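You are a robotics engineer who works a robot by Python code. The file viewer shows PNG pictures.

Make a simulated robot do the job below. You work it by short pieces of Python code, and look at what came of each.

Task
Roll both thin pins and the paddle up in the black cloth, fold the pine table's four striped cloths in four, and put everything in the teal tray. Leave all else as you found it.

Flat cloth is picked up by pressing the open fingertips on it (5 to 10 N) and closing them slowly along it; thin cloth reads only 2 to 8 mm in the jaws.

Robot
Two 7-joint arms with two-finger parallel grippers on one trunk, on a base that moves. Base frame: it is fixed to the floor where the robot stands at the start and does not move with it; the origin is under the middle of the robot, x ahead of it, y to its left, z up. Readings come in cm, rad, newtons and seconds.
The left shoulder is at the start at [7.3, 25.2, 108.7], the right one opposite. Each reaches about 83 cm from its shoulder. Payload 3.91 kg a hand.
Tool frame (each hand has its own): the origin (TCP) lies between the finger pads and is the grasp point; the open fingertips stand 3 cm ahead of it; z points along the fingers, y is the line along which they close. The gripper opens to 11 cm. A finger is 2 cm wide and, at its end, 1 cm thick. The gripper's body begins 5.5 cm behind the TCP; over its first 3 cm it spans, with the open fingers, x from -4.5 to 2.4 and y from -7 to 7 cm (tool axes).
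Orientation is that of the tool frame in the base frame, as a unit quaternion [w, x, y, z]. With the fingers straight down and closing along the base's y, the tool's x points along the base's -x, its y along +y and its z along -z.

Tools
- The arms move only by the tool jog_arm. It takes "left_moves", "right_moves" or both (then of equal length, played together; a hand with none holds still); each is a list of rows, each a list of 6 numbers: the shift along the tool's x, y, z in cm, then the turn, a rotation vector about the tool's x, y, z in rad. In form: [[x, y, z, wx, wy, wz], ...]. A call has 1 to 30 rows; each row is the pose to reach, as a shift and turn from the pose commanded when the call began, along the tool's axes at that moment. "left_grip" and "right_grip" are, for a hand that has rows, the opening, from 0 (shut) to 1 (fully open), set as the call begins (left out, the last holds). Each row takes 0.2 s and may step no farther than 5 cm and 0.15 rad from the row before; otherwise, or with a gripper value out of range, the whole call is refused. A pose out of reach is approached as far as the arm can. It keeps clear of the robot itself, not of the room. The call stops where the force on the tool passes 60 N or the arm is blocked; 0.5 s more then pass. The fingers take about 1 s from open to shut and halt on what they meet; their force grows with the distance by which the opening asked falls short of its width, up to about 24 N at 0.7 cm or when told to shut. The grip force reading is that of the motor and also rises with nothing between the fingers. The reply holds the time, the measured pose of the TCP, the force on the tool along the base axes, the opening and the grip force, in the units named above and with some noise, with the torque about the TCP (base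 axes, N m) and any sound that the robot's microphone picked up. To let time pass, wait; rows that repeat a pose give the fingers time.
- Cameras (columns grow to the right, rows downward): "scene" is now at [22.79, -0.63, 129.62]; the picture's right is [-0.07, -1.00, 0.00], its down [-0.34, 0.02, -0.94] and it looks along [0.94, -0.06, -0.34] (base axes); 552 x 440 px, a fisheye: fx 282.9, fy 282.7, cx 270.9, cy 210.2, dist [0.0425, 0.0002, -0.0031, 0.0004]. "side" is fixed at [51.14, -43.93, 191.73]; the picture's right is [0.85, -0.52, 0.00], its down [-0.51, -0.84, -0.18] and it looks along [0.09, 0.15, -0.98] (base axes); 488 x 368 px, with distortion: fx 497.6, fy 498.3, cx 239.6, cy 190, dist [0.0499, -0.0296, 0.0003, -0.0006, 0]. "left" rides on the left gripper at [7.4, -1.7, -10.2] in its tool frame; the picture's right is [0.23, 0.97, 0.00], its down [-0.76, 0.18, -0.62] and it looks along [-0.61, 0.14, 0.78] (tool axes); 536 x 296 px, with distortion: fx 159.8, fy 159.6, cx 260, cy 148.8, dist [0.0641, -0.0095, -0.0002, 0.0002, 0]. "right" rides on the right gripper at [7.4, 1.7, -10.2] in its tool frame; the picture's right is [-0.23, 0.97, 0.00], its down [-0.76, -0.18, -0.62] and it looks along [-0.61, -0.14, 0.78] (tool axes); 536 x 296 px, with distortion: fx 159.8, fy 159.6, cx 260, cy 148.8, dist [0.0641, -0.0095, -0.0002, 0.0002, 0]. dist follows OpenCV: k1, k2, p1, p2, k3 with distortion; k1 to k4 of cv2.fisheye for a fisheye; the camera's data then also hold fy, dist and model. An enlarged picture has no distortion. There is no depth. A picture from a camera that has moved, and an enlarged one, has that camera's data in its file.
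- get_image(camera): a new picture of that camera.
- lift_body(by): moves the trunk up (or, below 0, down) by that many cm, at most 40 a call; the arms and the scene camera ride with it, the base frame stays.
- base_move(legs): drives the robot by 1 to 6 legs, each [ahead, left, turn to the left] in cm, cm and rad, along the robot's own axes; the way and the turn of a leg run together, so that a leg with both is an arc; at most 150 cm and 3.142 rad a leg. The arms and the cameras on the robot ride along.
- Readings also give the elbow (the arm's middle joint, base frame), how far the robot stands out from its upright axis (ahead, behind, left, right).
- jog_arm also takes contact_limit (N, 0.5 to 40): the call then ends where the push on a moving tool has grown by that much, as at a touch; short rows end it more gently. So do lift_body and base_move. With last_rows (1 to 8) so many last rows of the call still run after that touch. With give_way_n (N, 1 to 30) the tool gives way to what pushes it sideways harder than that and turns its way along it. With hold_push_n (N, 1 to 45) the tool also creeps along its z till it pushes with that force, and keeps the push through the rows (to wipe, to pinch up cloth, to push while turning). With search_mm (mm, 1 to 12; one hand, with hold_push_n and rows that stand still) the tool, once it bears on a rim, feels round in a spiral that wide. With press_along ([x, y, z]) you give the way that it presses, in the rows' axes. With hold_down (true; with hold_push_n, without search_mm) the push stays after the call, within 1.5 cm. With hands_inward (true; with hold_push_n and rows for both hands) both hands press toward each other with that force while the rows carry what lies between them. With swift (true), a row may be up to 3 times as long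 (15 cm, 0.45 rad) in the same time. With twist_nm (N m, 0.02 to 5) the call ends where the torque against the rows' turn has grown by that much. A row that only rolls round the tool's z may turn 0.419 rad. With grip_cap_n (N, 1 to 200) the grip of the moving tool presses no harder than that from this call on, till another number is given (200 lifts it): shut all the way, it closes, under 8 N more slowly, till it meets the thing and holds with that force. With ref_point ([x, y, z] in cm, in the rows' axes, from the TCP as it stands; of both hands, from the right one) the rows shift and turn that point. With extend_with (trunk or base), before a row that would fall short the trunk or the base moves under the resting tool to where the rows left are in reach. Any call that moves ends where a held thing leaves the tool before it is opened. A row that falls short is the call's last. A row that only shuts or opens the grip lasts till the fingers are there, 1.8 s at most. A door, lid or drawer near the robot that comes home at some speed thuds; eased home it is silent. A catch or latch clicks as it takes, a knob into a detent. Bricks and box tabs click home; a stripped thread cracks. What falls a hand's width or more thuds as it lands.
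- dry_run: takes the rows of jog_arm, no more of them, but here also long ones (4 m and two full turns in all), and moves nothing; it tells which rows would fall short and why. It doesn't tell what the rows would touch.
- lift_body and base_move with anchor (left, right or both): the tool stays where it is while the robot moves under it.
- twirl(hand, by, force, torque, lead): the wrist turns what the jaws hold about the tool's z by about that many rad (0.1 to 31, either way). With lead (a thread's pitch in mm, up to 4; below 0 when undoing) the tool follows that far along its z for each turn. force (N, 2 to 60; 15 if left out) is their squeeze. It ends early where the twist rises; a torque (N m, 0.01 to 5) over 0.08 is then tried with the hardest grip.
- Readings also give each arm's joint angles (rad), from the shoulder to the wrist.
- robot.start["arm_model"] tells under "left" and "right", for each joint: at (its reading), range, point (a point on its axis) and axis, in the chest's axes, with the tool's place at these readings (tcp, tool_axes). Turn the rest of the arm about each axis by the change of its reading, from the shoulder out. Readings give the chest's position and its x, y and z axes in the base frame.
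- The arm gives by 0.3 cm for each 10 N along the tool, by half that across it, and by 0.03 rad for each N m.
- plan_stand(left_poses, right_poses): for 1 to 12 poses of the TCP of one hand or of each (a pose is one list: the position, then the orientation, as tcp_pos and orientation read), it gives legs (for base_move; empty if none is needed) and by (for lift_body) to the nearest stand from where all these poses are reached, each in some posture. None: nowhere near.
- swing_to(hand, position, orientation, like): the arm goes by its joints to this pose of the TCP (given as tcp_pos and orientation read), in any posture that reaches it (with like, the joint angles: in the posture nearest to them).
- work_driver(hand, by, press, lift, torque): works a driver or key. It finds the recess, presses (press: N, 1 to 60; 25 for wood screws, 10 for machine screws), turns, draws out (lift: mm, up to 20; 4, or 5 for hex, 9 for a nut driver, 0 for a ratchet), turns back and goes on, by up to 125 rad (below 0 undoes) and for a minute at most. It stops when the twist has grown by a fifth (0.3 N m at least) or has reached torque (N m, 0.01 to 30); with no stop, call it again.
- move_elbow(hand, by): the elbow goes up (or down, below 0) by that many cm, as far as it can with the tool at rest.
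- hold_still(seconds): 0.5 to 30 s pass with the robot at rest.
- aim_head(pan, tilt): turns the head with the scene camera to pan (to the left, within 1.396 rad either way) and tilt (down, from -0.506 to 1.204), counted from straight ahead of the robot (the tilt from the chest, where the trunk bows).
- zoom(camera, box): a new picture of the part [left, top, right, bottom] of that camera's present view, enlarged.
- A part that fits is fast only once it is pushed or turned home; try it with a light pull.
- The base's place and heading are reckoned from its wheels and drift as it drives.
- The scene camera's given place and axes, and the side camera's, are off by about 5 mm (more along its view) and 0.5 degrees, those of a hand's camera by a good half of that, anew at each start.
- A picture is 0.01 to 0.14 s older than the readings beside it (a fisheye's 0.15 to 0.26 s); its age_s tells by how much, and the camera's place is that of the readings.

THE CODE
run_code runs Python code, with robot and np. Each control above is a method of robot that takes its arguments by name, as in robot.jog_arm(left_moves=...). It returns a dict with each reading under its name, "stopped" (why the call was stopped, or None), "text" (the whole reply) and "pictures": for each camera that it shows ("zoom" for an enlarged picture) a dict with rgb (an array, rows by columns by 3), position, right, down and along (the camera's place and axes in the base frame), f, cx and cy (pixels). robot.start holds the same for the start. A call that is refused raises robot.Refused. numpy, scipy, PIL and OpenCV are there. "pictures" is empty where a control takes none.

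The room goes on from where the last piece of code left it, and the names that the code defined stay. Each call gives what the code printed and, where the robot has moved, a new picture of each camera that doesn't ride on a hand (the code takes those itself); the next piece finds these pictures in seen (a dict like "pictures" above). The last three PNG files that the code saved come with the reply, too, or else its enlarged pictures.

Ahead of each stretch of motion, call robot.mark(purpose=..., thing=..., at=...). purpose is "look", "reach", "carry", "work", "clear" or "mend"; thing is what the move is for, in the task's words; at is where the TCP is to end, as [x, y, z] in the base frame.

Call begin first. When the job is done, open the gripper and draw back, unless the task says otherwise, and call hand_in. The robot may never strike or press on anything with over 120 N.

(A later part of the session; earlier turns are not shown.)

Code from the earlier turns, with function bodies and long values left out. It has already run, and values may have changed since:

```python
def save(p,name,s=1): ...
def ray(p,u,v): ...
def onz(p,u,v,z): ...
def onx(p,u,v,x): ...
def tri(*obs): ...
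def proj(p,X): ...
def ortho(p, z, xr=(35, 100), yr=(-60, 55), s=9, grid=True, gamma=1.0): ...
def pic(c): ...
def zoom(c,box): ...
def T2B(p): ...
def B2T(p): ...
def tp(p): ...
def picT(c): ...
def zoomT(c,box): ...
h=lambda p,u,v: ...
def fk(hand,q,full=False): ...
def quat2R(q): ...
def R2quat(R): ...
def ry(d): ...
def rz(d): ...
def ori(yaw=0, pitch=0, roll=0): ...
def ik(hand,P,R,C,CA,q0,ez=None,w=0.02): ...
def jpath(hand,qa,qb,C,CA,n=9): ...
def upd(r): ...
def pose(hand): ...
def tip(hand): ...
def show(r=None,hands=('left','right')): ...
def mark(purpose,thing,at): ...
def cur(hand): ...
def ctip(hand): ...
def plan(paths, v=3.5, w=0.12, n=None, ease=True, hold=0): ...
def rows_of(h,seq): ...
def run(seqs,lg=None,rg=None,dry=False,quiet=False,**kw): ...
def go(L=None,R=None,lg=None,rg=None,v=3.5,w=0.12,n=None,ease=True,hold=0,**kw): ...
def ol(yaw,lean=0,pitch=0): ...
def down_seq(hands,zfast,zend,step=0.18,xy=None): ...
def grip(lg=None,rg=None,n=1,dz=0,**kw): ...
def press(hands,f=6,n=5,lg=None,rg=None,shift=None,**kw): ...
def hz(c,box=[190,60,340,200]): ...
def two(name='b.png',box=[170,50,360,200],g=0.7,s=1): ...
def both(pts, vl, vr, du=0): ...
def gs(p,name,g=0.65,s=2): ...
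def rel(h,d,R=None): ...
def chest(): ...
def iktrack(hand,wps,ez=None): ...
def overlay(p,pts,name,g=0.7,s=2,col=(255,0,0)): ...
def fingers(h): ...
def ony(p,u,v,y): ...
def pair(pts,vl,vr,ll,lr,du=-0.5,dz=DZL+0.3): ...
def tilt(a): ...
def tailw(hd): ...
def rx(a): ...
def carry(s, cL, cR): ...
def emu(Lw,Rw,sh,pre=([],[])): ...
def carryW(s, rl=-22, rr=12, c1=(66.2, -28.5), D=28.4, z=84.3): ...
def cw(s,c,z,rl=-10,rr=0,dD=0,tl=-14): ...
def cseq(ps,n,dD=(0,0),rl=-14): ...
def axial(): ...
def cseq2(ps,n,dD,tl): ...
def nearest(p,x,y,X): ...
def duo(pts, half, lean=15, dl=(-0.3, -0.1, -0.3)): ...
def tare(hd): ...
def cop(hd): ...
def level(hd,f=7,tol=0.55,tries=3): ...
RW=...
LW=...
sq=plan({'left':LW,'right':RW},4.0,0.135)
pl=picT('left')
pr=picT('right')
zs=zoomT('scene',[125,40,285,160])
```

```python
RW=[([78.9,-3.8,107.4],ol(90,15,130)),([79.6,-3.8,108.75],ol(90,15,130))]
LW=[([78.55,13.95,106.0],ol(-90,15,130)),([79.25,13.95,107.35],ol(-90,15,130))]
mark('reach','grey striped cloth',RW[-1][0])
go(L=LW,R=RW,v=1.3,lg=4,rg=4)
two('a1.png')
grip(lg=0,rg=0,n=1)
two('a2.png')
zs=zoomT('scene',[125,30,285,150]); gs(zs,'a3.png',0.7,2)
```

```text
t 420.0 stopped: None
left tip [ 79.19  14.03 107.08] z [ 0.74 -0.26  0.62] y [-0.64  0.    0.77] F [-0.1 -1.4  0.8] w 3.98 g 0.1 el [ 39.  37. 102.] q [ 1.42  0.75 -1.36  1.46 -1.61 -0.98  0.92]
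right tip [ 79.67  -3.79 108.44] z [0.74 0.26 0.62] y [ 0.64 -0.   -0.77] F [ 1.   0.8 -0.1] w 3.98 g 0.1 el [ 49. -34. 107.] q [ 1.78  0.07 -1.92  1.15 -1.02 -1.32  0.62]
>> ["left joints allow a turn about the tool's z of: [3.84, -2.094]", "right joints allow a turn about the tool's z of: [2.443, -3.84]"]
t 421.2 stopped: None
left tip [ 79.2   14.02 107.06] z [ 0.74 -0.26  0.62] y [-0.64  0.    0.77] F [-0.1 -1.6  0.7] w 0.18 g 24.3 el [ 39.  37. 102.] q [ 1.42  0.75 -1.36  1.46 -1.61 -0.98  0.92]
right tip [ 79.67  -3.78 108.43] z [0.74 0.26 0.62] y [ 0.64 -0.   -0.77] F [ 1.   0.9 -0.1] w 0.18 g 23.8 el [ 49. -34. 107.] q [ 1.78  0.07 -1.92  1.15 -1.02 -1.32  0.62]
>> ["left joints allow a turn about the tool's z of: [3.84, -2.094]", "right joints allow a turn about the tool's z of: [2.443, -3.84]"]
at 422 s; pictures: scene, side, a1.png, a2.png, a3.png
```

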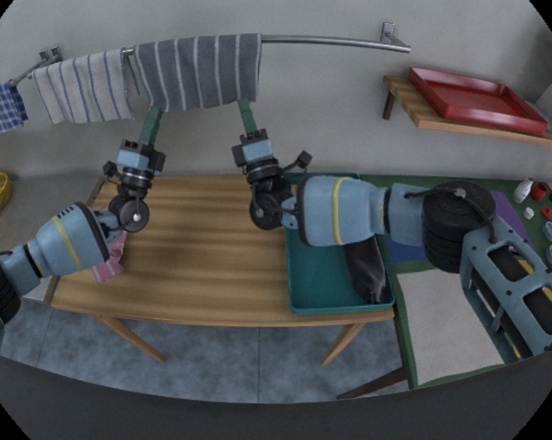

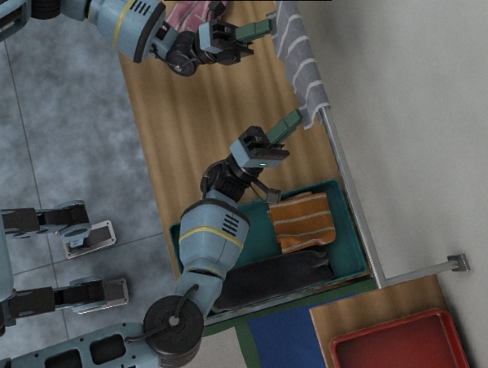

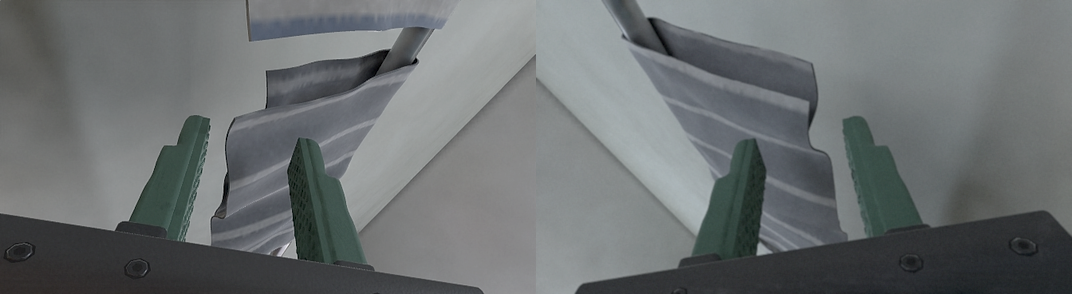

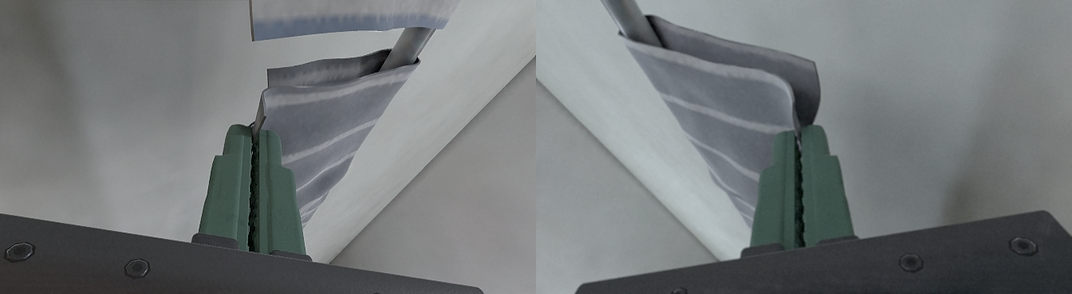

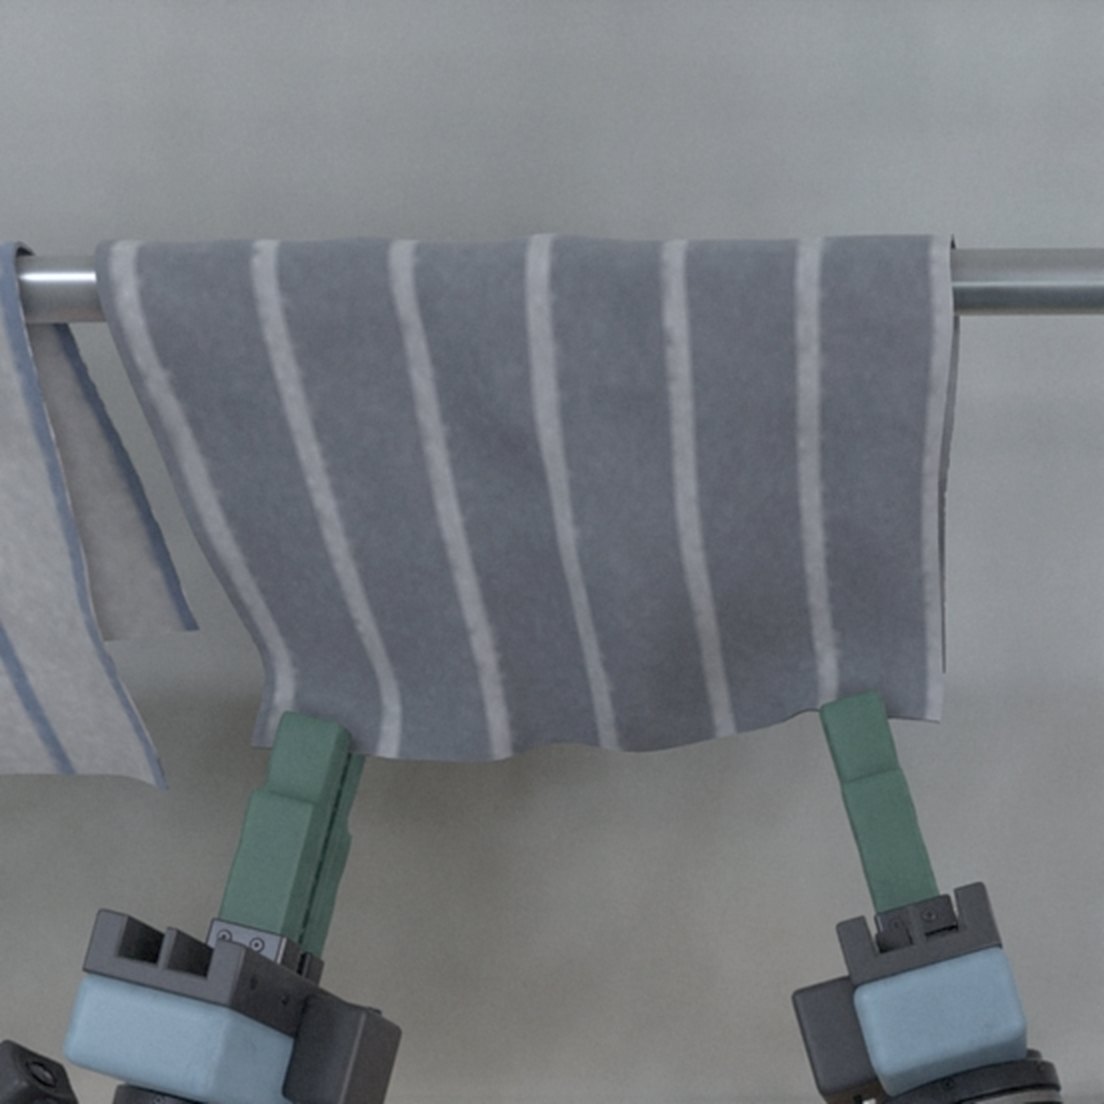

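```python
D=duo([(74,5.1,108.6,110),(67.5,5.0,110.5,76),(61,4.6,111,40),(56,4.2,110,22),(54.5,4,108.5,18)],8.95)
mark('carry','grey striped cloth',D['R'][-1][0])
go(**D,v=3,w=0.12)
zs=zoomT('scene',[110,60,330,330]); gs(zs,'a3.png',0.7,2)
gs(picT('left'),'a1.png',0.7,2);gs(picT('right'),'a2.png',0.7,2)
```

```text
t 425.6 stopped: None
left tip [ 54.2   12.9  108.03] z [ 0.3  -0.26 -0.92] y [0.95 0.01 0.31] F [-0.1 -0.5  0.5] w 0.18 g 23.8 el [ 34.  45. 119.] q [ 2.17  1.1  -1.33  2.23  1.7  -1.46 -0.45]
right tip [ 54.55  -4.86 108.17] z [ 0.3   0.26 -0.92] y [-0.95 -0.   -0.31] F [ 0.9  0.6 -0.5] w 0.18 g 23.9 el [ 49. -39. 117.] q [ 1.99  0.23 -1.16  1.93  1.36 -1.72  0.02]
>> ["left joints allow a turn about the tool's z of: [2.443, -3.491]", "right joints allow a turn about the tool's z of: [2.967, -2.967]"]
at 427 s; pictures: scene, side, a3.png, a1.png, a2.png
```

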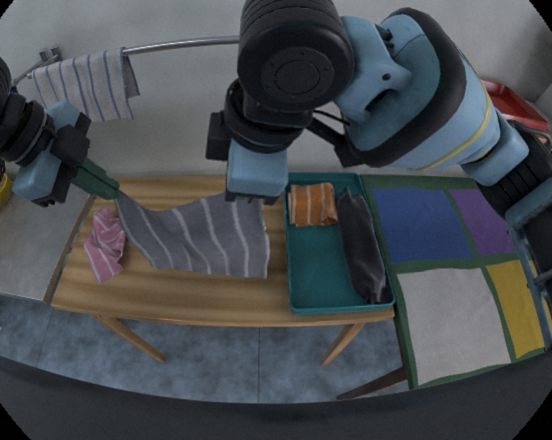

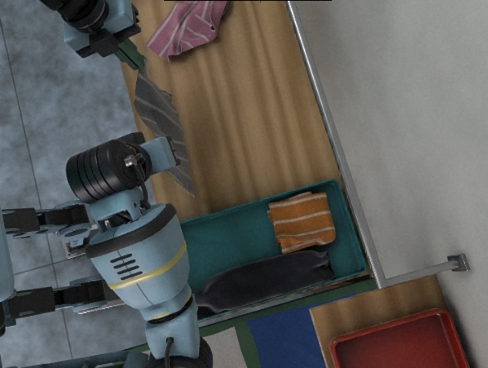

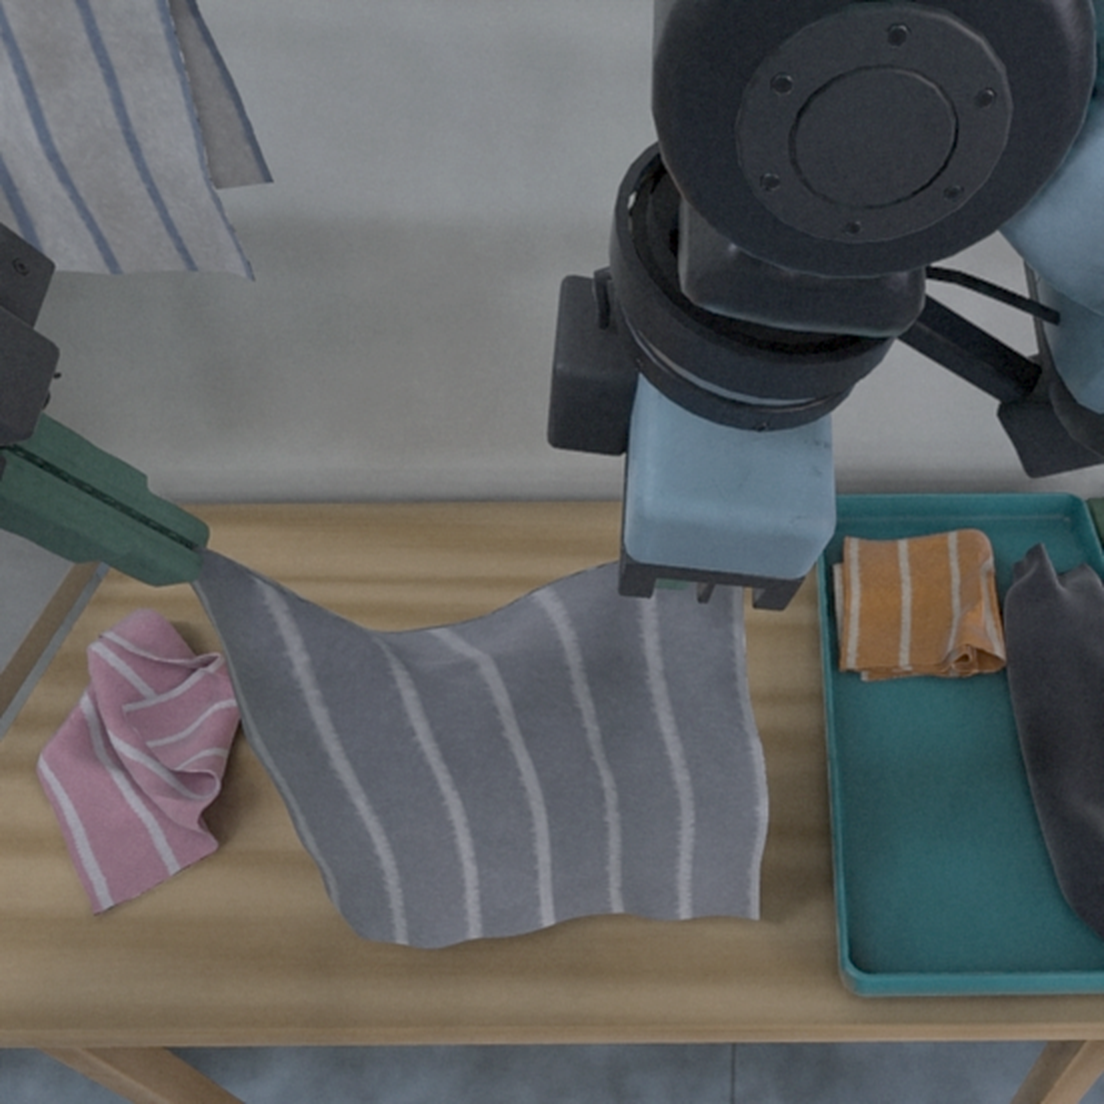

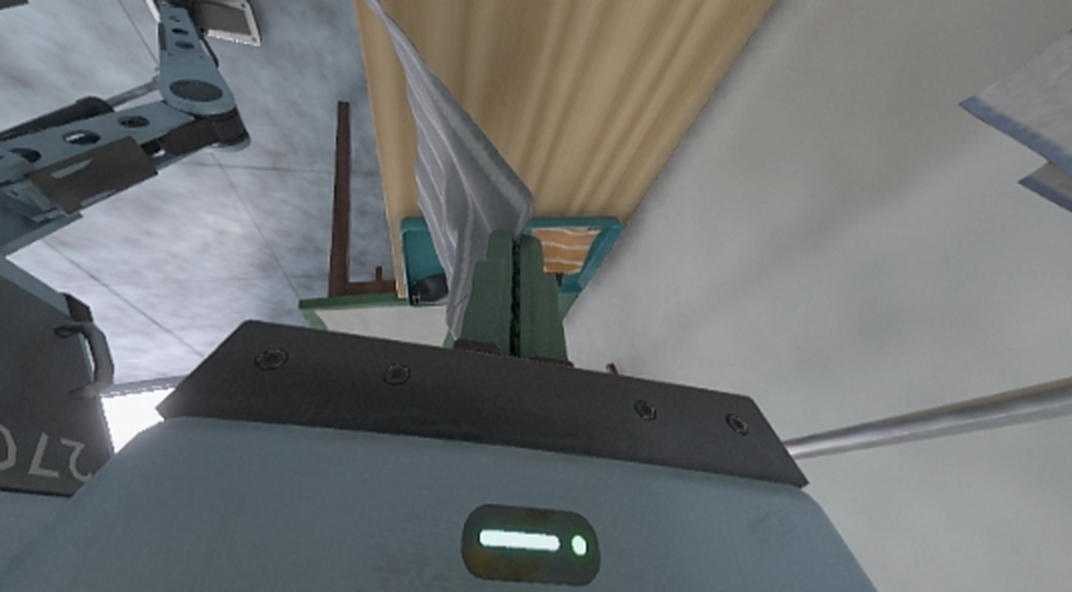

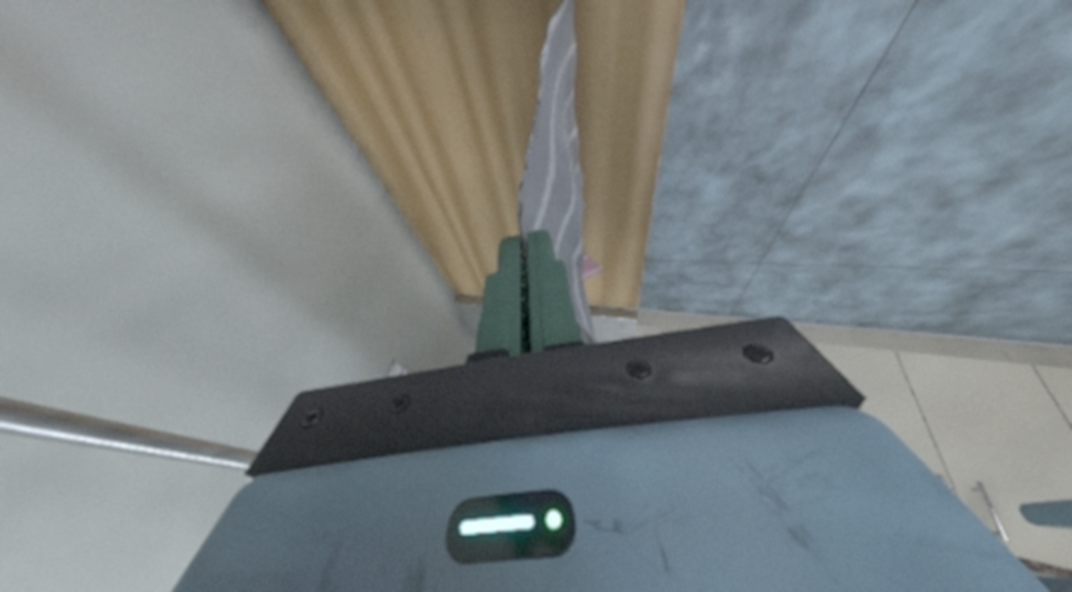

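```python
zs=zoomT('scene',[100,170,290,300]); gs(zs,'a1.png',0.7,2)
zd=zoomT('side',[110,40,230,210]); gs(zd,'a2.png',0.7,2)
```

```text
at 429 s; pictures: a1.png, a2.png
```

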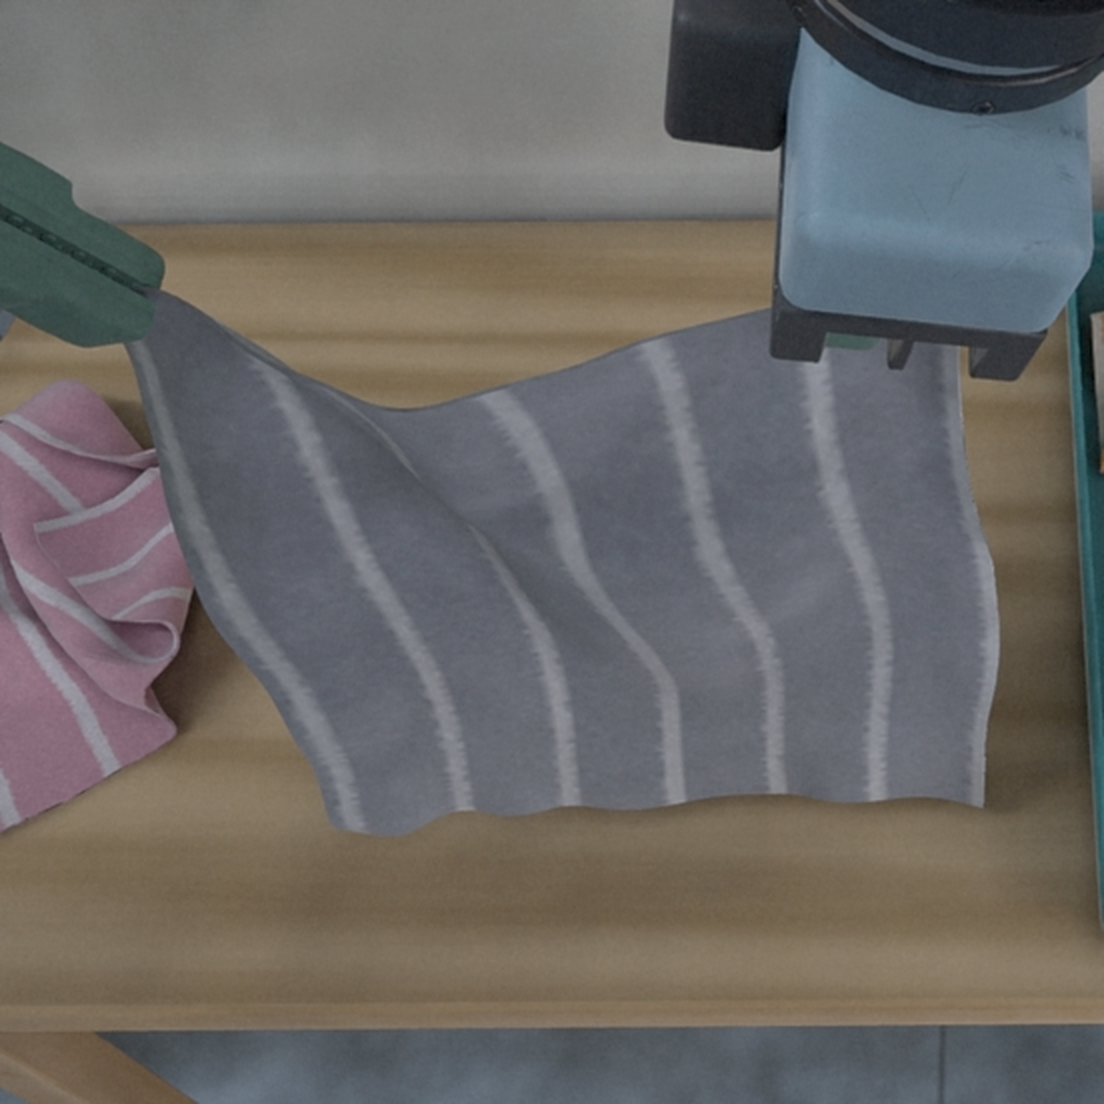

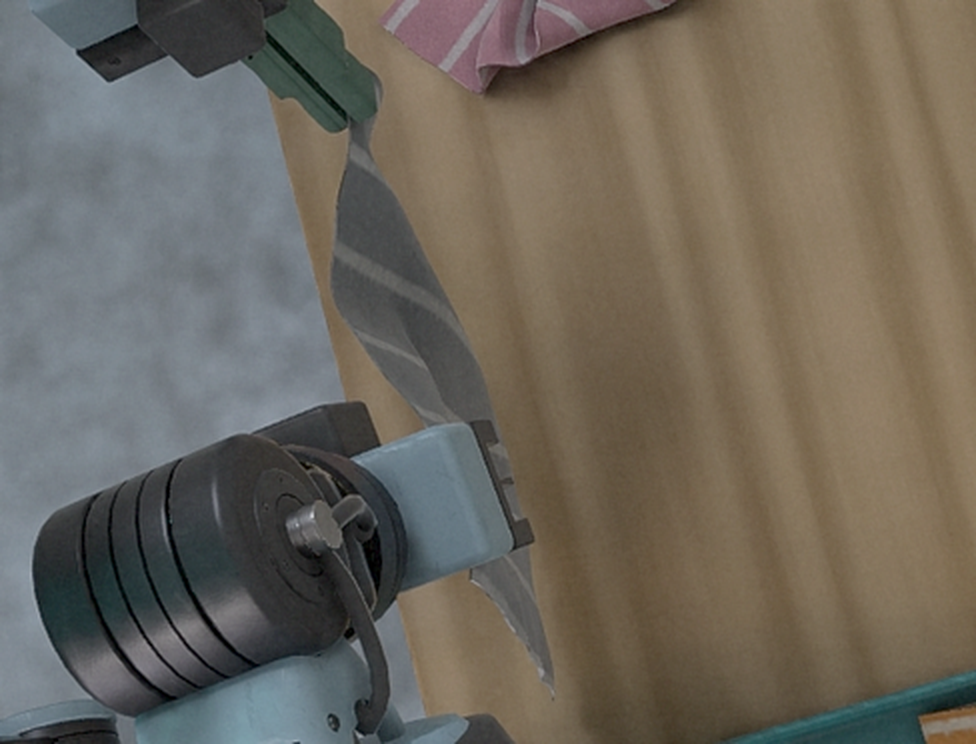

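```python
print(tri(h(zs,984,806),h(zd,554,700)))
for x,y in[(333,826),(463,810),(570,806),(676,802),(776,793),(877,800),(984,806)]: print(onx(*h(zs,x,y),55.0))
```

```text
(array([54.13, -7.91, 80.25]), [0.17, 0.17])
[55.   19.06 76.39]
[55.   13.23 77.9 ]
[55.    8.78 78.27]
[55.    4.41 78.64]
[55.    0.27 79.45]
[55.   -3.73 78.84]
[55.   -8.03 78.3 ]
at 429 s; pictures: none, as the robot has not moved
```

```python
D=duo([(55.4,4,107,18),(57.5,4,104.5,16),(62.5,4,99.5,14),(72.8,4,89.2,12)],9.6)
mark('work','grey striped cloth',D['R'][-1][0])
go(**D,v=2.4,w=0.12)
zs=zoomT('scene',[110,170,300,320]); gs(zs,'a1.png',0.7,2)
pd=picT('side')
save(np.hstack([ortho(zs,78.3,(46,80),(-14,24),16,gamma=0.7),ortho(pd,78.3,(46,80),(-14,24),16,gamma=0.7)]),'a2.png')
```

```text
t 432.5 stopped: None
left tip [72.34 13.49 88.61] z [ 0.2  -0.26 -0.94] y [0.98 0.01 0.21] F [-0.2 -0.6  0.5] w 0.18 g 24.0 el [ 43.  37. 112.] q [ 1.84  0.74 -1.52  1.44  1.54 -1.17 -0.91]
right tip [72.81 -5.65 88.85] z [ 0.2   0.25 -0.95] y [-0.98  0.01 -0.21] F [ 0.8  0.4 -0.5] w 0.18 g 23.7 el [ 49. -35. 108.] q [ 1.73  0.12 -1.3   1.14  1.2  -1.33 -0.62]
>> ["left joints allow a turn about the tool's z of: [2.094, -3.84]", "right joints allow a turn about the tool's z of: [4.014, -2.443]"]
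at 433 s; pictures: scene, side, a1.png, a2.png
```

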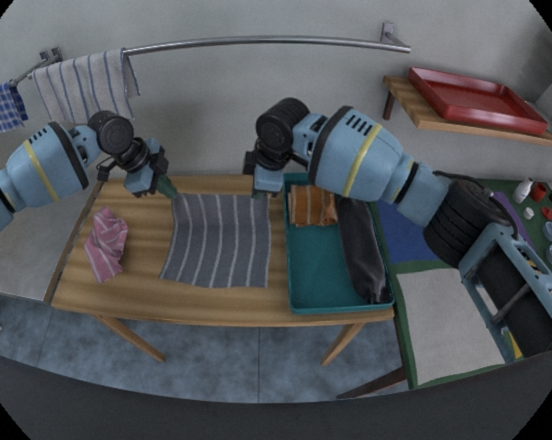

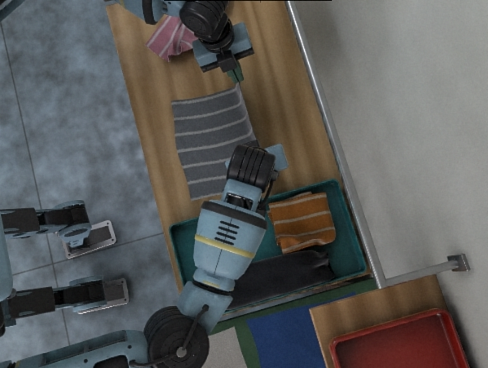

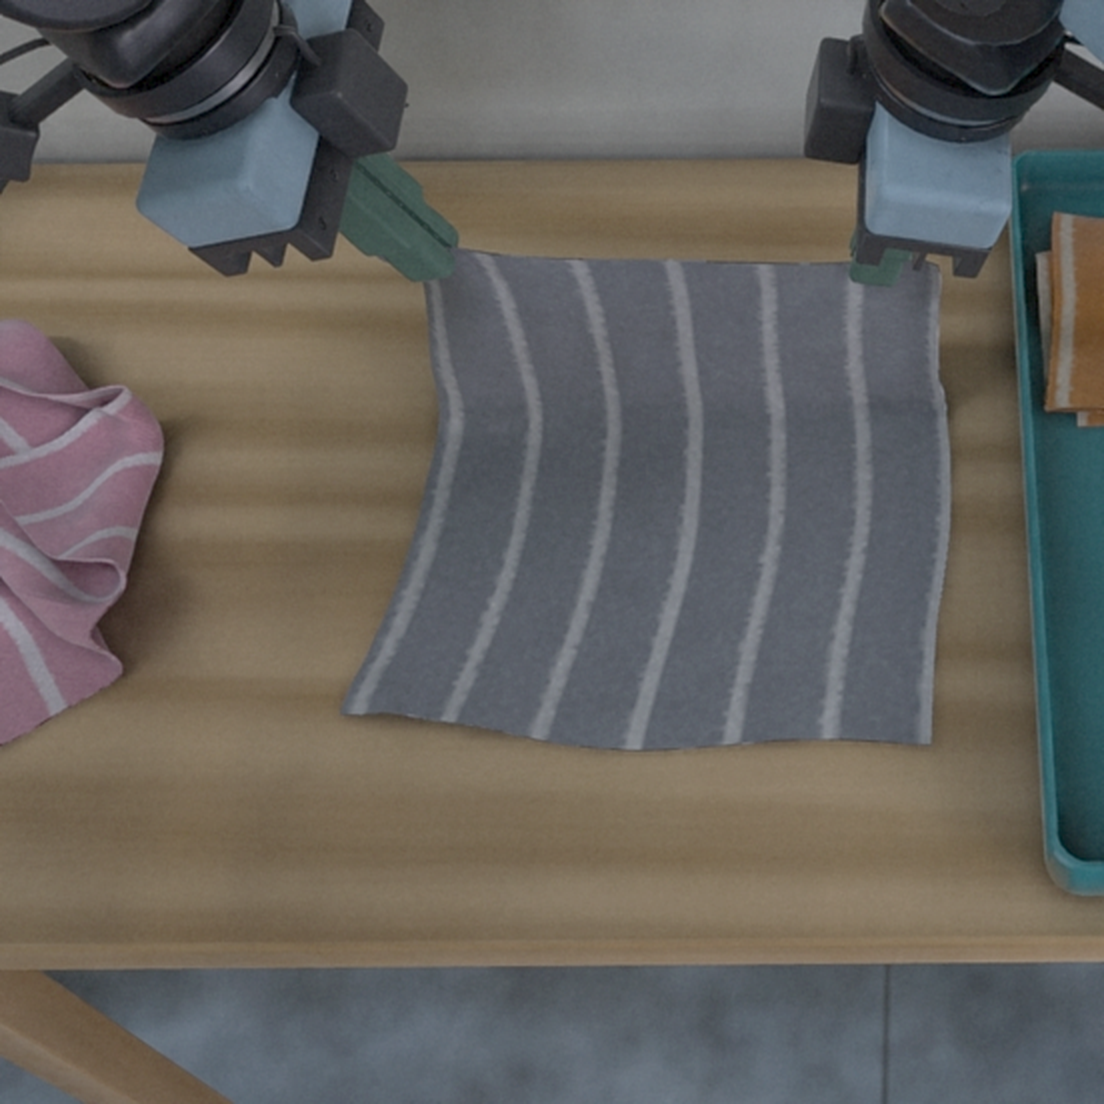

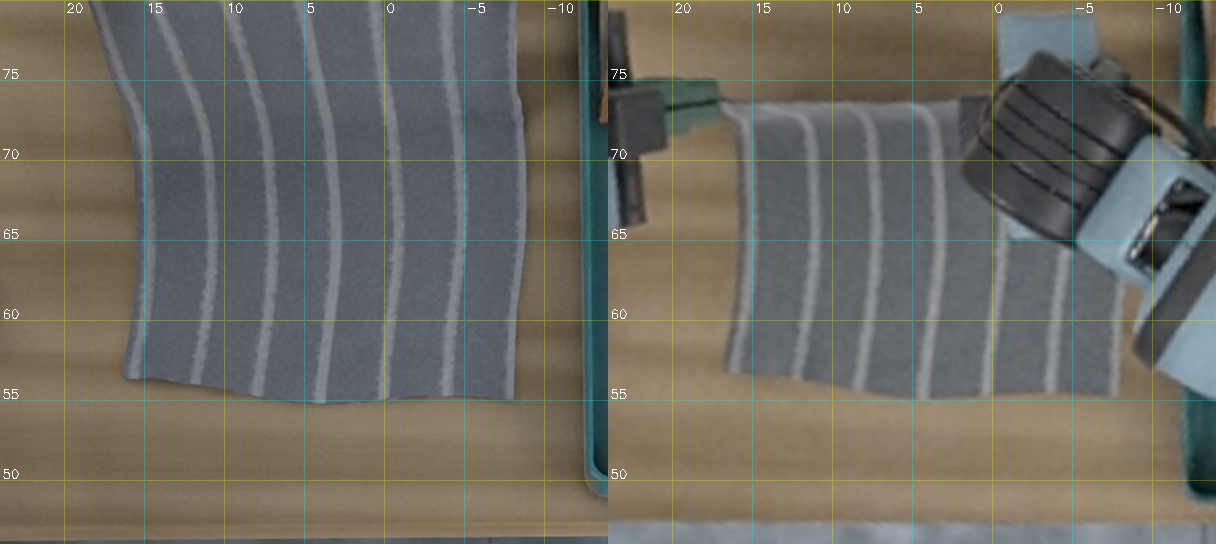

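```python
D=duo([(66.5,4.2,88,24),(60.5,4.4,84.8,40),(57.5,4.45,81.7,52),(56.7,4.45,80.3,55)],9.62,dl=(0.45,-0.05,-0.3))
mark('work','grey striped cloth',D['R'][-1][0])
go(**D,v=2.2,w=0.12)
zs=zoomT('scene',[130,190,300,320]); gs(zs,'a1.png',0.7,2)
zd=zoomT('side',[130,60,280,220]); 
save(np.hstack([ortho(zs,78.6,(46,80),(-14,24),16,gamma=0.7),ortho(zd,78.6,(46,80),(-14,24),16,gamma=0.7)]),'a2.png')
two('a3.png')
```

```text
t 435.3 stopped: None
left tip [57.   13.97 79.73] z [ 0.79 -0.26 -0.56] y [0.58 0.01 0.82] F [ 0.1 -1.1  0.8] w 0.18 g 23.7 el [ 28.  45. 104.] q [ 1.2   1.15 -1.58  2.23 -0.25 -0.83  0.13]
right tip [56.73 -5.21 79.99] z [ 0.79  0.26 -0.56] y [-0.58  0.   -0.82] F [ 1.1  0.5 -0.7] w 0.18 g 24.6 el [ 43. -41.  97.] q [ 1.4   0.3  -1.78  1.97 -0.1  -1.42  0.2 ]
>> ["left joints allow a turn about the tool's z of: [3.665, -4.887]", "right joints allow a turn about the tool's z of: [3.491, -4.189]"]
at 435 s; pictures: scene, side, a1.png, a2.png, a3.png
```

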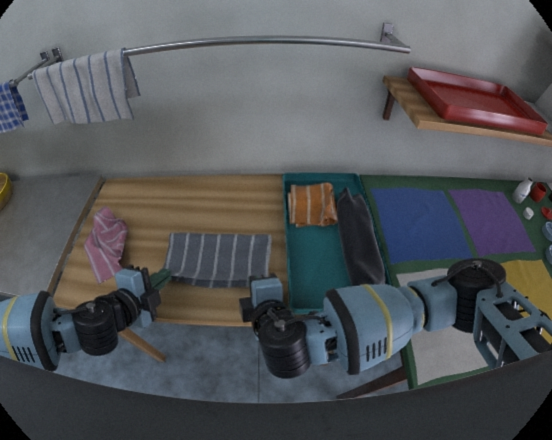

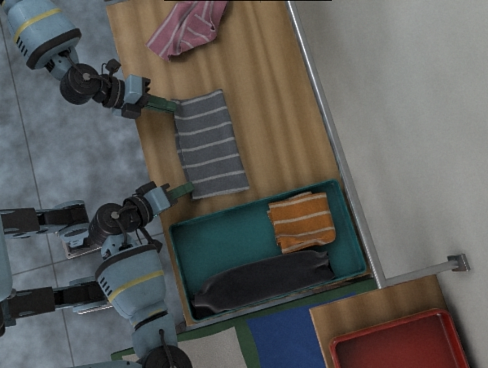

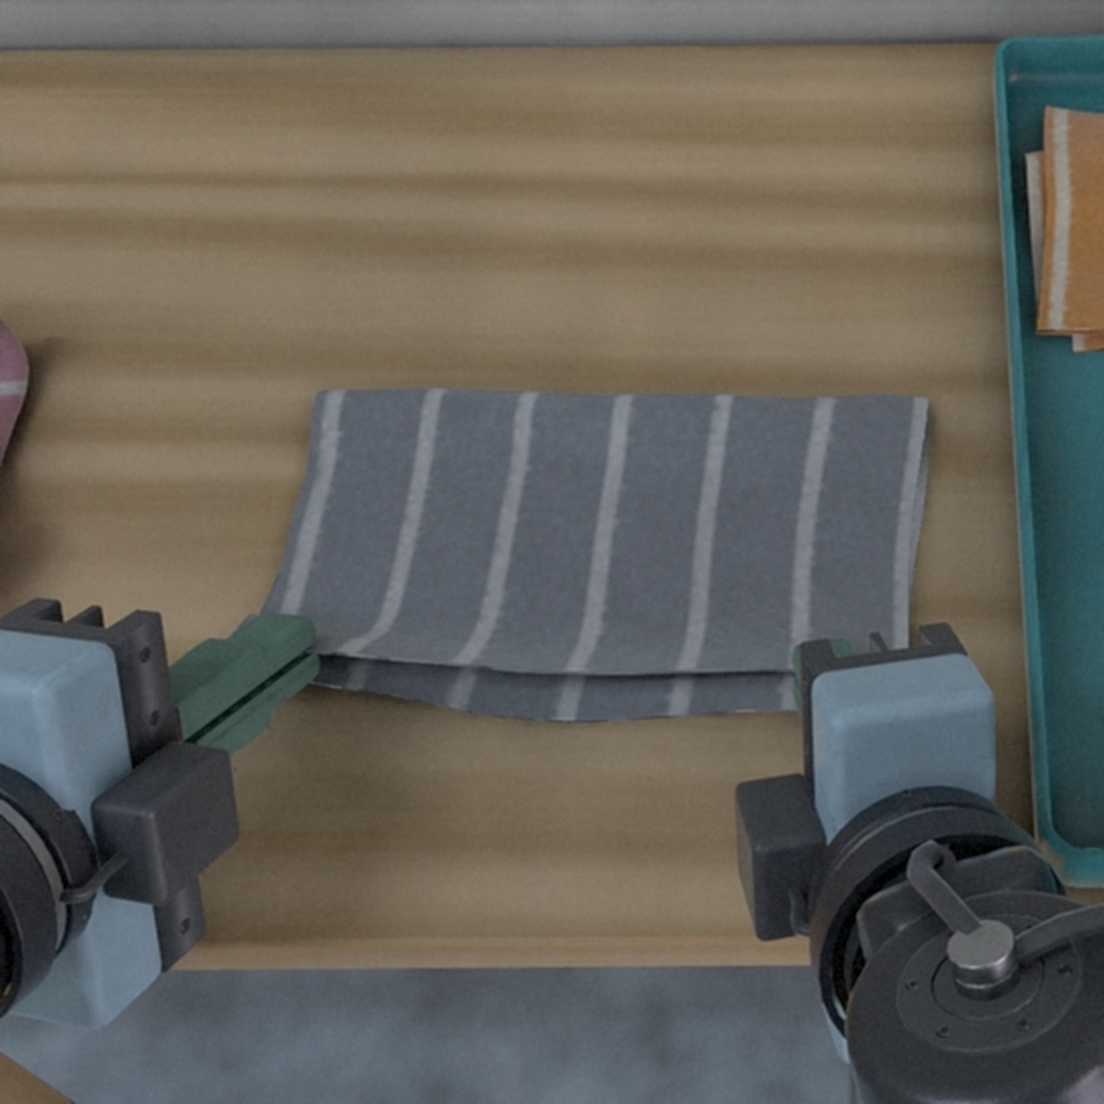

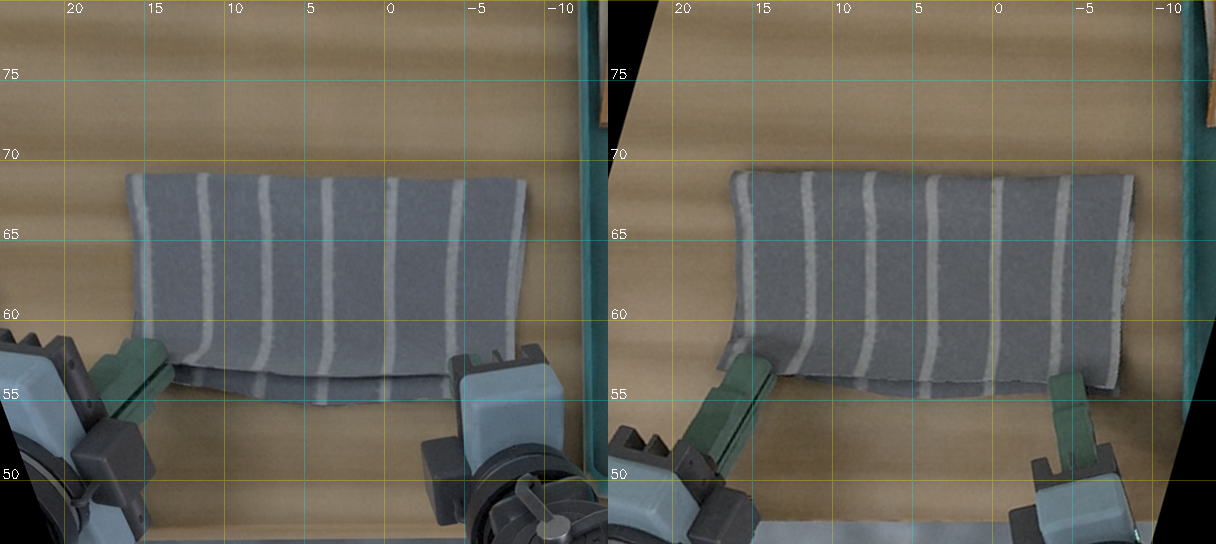

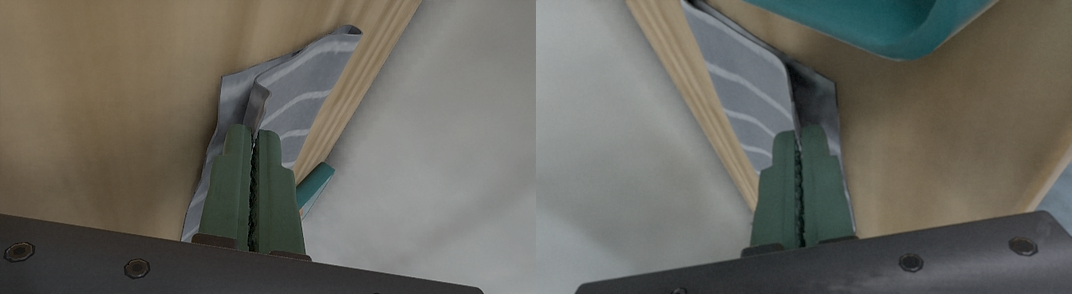

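```python
mark('clear','grey striped cloth',[52.5,-5.2,81])
grip(lg=1.3,rg=1.3,dz=0.3)
go(L=[rel('left',[-4.6,0.3,0.5])],R=[rel('right',[-3.6,0,0.9])],v=2,ease=False)
mark('reach','grey striped cloth',[61.2,3.7,81.5])
go(R=[([54,-3.5,85.5],ol(68,13,42)),([59,2,86],ol(20,7,12)),([61.2,3.7,82.5],ol(0,5))],L=[rel('left',[-0.5,2,1.5]),rel('left',[-1,4.5,3]),rel('left',[-1,5,3.3])],v=3,w=0.135,rg=7.5)
pr=picT('right'); gs(pr,'a1.png',0.7,2)
zs=zoomT('scene',[130,190,300,320]); 
save(np.hstack([ortho(zs,78.6,(46,80),(-14,24),16,gamma=0.7),ortho(pr,78.6,(46,80),(-14,24),16,gamma=0.7)]),'a2.png')
```

```text
t 436.0 stopped: None
left tip [57.   13.97 80.03] z [ 0.79 -0.26 -0.56] y [0.58 0.01 0.82] F [ 0.  -1.1  0.9] w 1.28 g 0.1 el [ 28.  45. 104.] q [ 1.21  1.15 -1.57  2.24 -0.24 -0.84  0.12]
right tip [56.7  -5.19 80.28] z [ 0.79  0.26 -0.56] y [-0.58 -0.   -0.82] F [ 0.9  0.2 -0.8] w 1.28 g 0.1 el [ 43. -41.  97.] q [ 1.4   0.3  -1.77  1.98 -0.09 -1.42  0.19]
>> ["left joints allow a turn about the tool's z of: [3.665, -4.887]", "right joints allow a turn about the tool's z of: [3.491, -4.189]"]
t 437.1 stopped: None
left tip [52.41 14.24 80.57] z [ 0.79 -0.26 -0.56] y [0.58 0.01 0.82] F [ 0.1 -1.   1. ] w 1.28 g 0.1 el [ 25.  47. 105.] q [ 1.12  1.22 -1.58  2.37 -0.35 -0.9   0.16]
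right tip [53.09 -5.21 81.25] z [ 0.79  0.26 -0.56] y [-0.58  0.   -0.82] F [ 1.   0.3 -0.8] w 1.28 g 0.1 el [ 43. -41.  96.] q [ 1.39  0.29 -1.8   2.08 -0.12 -1.54  0.2 ]
>> ["left joints allow a turn about the tool's z of: [3.491, -4.887]", "right joints allow a turn about the tool's z of: [3.491, -2.618]"]
t 440.8 stopped: None
left tip [51.43 19.27 83.89] z [ 0.79 -0.26 -0.56] y [0.58 0.01 0.82] F [-0.2 -1.1  0.9] w 1.28 g 0.1 el [ 21.  49. 111.] q [ 1.14  1.45 -1.55  2.43 -0.32 -0.74  0.18]
right tip [61.2   3.64 82.19] z [ 0.09 -0.01 -1.  ] y [ 0.    1.   -0.01] F [ 0.7  0.4 -0.5] w 7.52 g 0.1 el [ 43. -22. 100.] q [ 1.41 -0.29 -1.04  1.05  0.62 -1.75  1.06]
>> ["left joints allow a turn about the tool's z of: [3.316, -2.793]", "right joints allow a turn about the tool's z of: [0.349, -4.189]"]
at 441 s; pictures: scene, side, a1.png, a2.png
```

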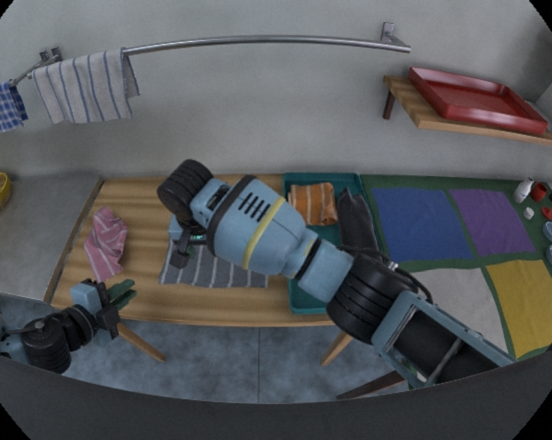

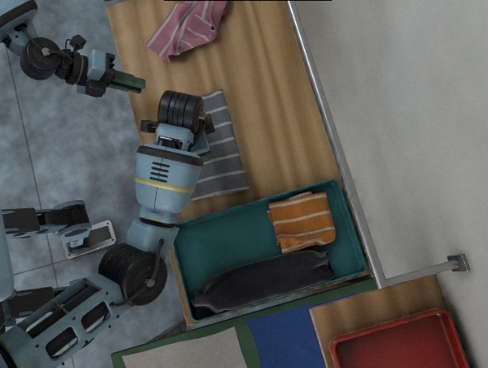

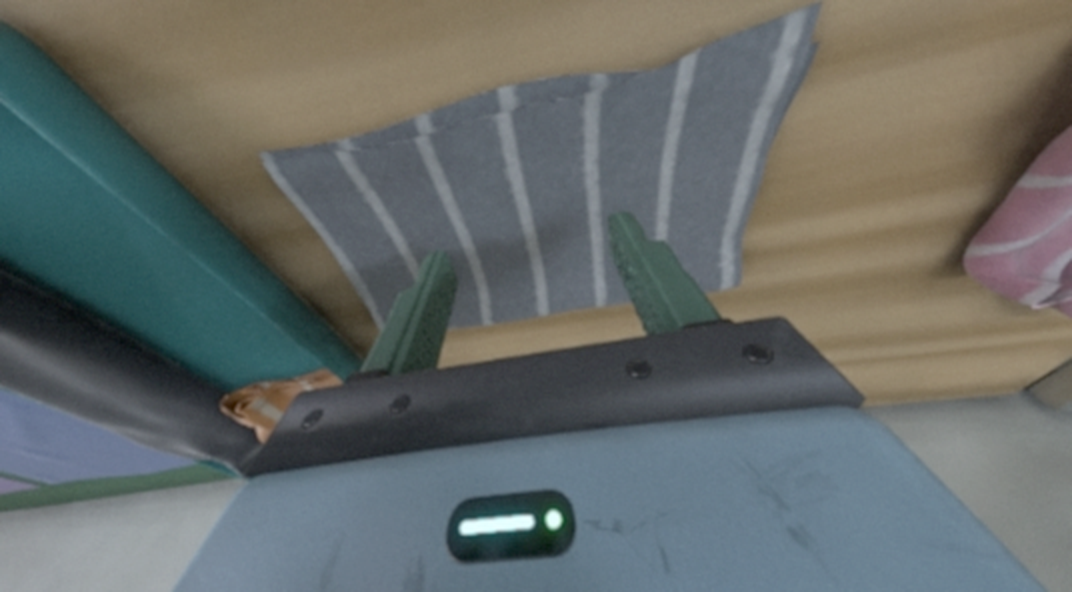

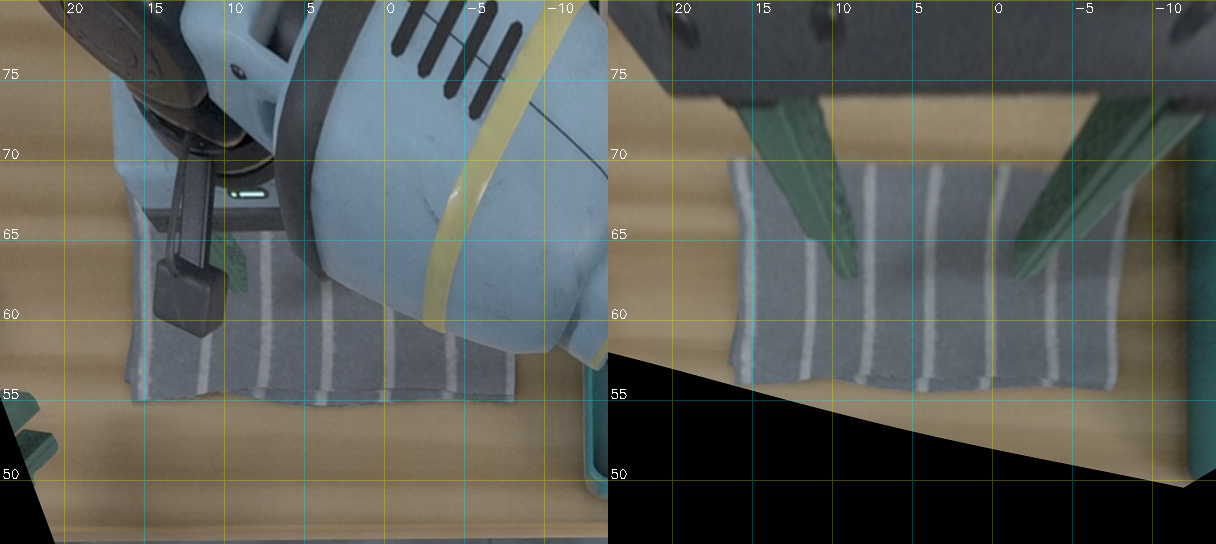

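```python
mark('reach','grey striped cloth',[62,4.05,78.5])
go(R=[([62,4.05,79.4],ol(0,5))],v=1.6)
tare('right')
press(['right'],7,5)
ok=level('right')
if ok:
    mark('work','grey striped cloth',[62,4.05,78.5])
    press(['right'],7,8,rg=0,grip_cap_n=200)
gs(picT('right'),'a1.png',0.7,2)
```

```text
t 441.8 stopped: None
right tip [61.98  4.02 79.03] z [ 0.09 -0.   -1.  ] y [ 0.  1. -0.] F [ 0.6  0.5 -0.3] w 7.52 g 0.0 el [ 43. -22. 100.] q [ 1.42 -0.3  -1.11  0.93  0.67 -1.63  1.04]
>> ["right joints allow a turn about the tool's z of: [0.349, -4.189]"]
t 443.1 stopped: None
right tip [62.01  4.   78.35] z [ 0.09 -0.   -1.  ] y [ 0.  1. -0.] F [-0.1 -1.5  9.6] w 7.5 g 0.1 el [ 43. -21. 100.] q [ 1.41 -0.3  -1.11  0.91  0.66 -1.61  1.04]
>> ["right joints allow a turn about the tool's z of: [0.175, -4.189]"]
cop 0.93 [-0.7 -2.   9.9]
t 446.4 stopped: None
right tip [61.99  4.08 78.35] z [ 0.09 -0.   -1.  ] y [-0.  1. -0.] F [0.5 1.1 7.5] w 0.5 g 24.4 el [ 43. -21. 100.] q [ 1.41 -0.31 -1.1   0.91  0.66 -1.62  1.03]
>> ["right joints allow a turn about the tool's z of: [0.175, -4.189]"]
at 446 s; pictures: scene, side, a1.png
```

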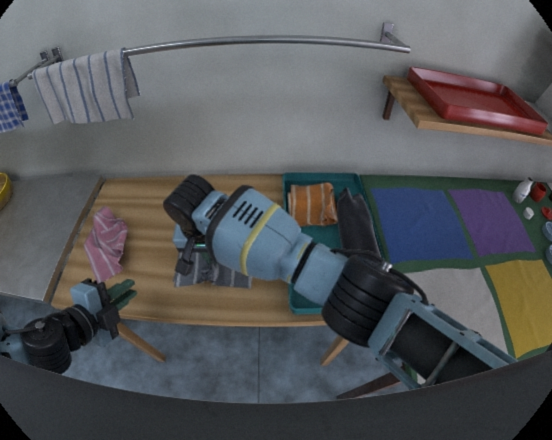

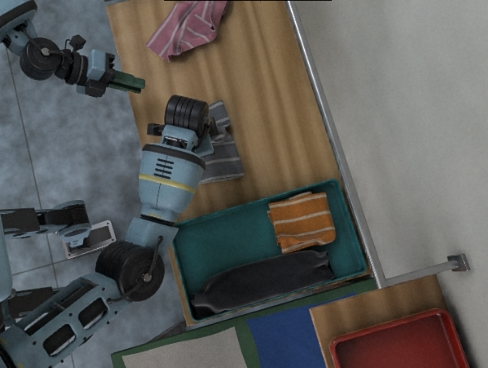

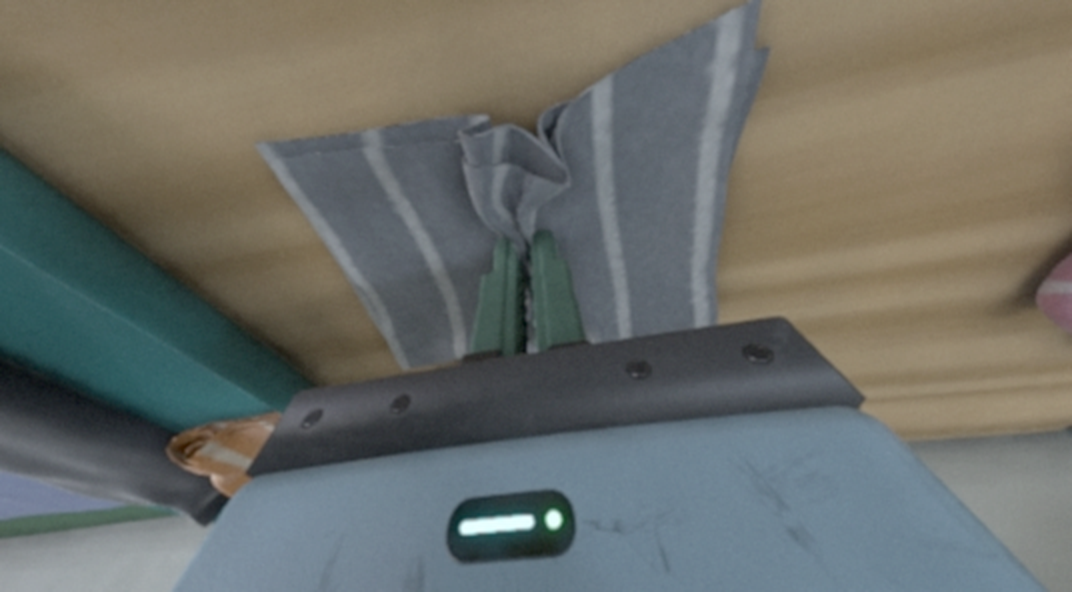

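```python
mark('carry','grey striped cloth',[71,-6,91.5])
go(R=[([62.2,3.8,84],ol(0,5)),([64,2,90.3],ol(0,5)),([71,-6,91.8],ol(0,6))],v=2.4)
z1=zoomT('scene',[215,155,305,265]); gs(z1,'a1.png',0.7,2)
gs(picT('right'),'a2.png',0.7,2)
```

```text
t 449.2 stopped: None
right tip [70.99 -6.19 91.48] z [ 0.1   0.   -0.99] y [0. 1. 0.] F [ 0.6  0.5 -0.7] w 0.5 g 23.8 el [ 48. -29. 108.] q [ 1.72 -0.07 -1.09  0.98  0.96 -1.73  0.91]
>> ["right joints allow a turn about the tool's z of: [2.269, -4.014]"]
at 450 s; pictures: scene, side, a1.png, a2.png
```

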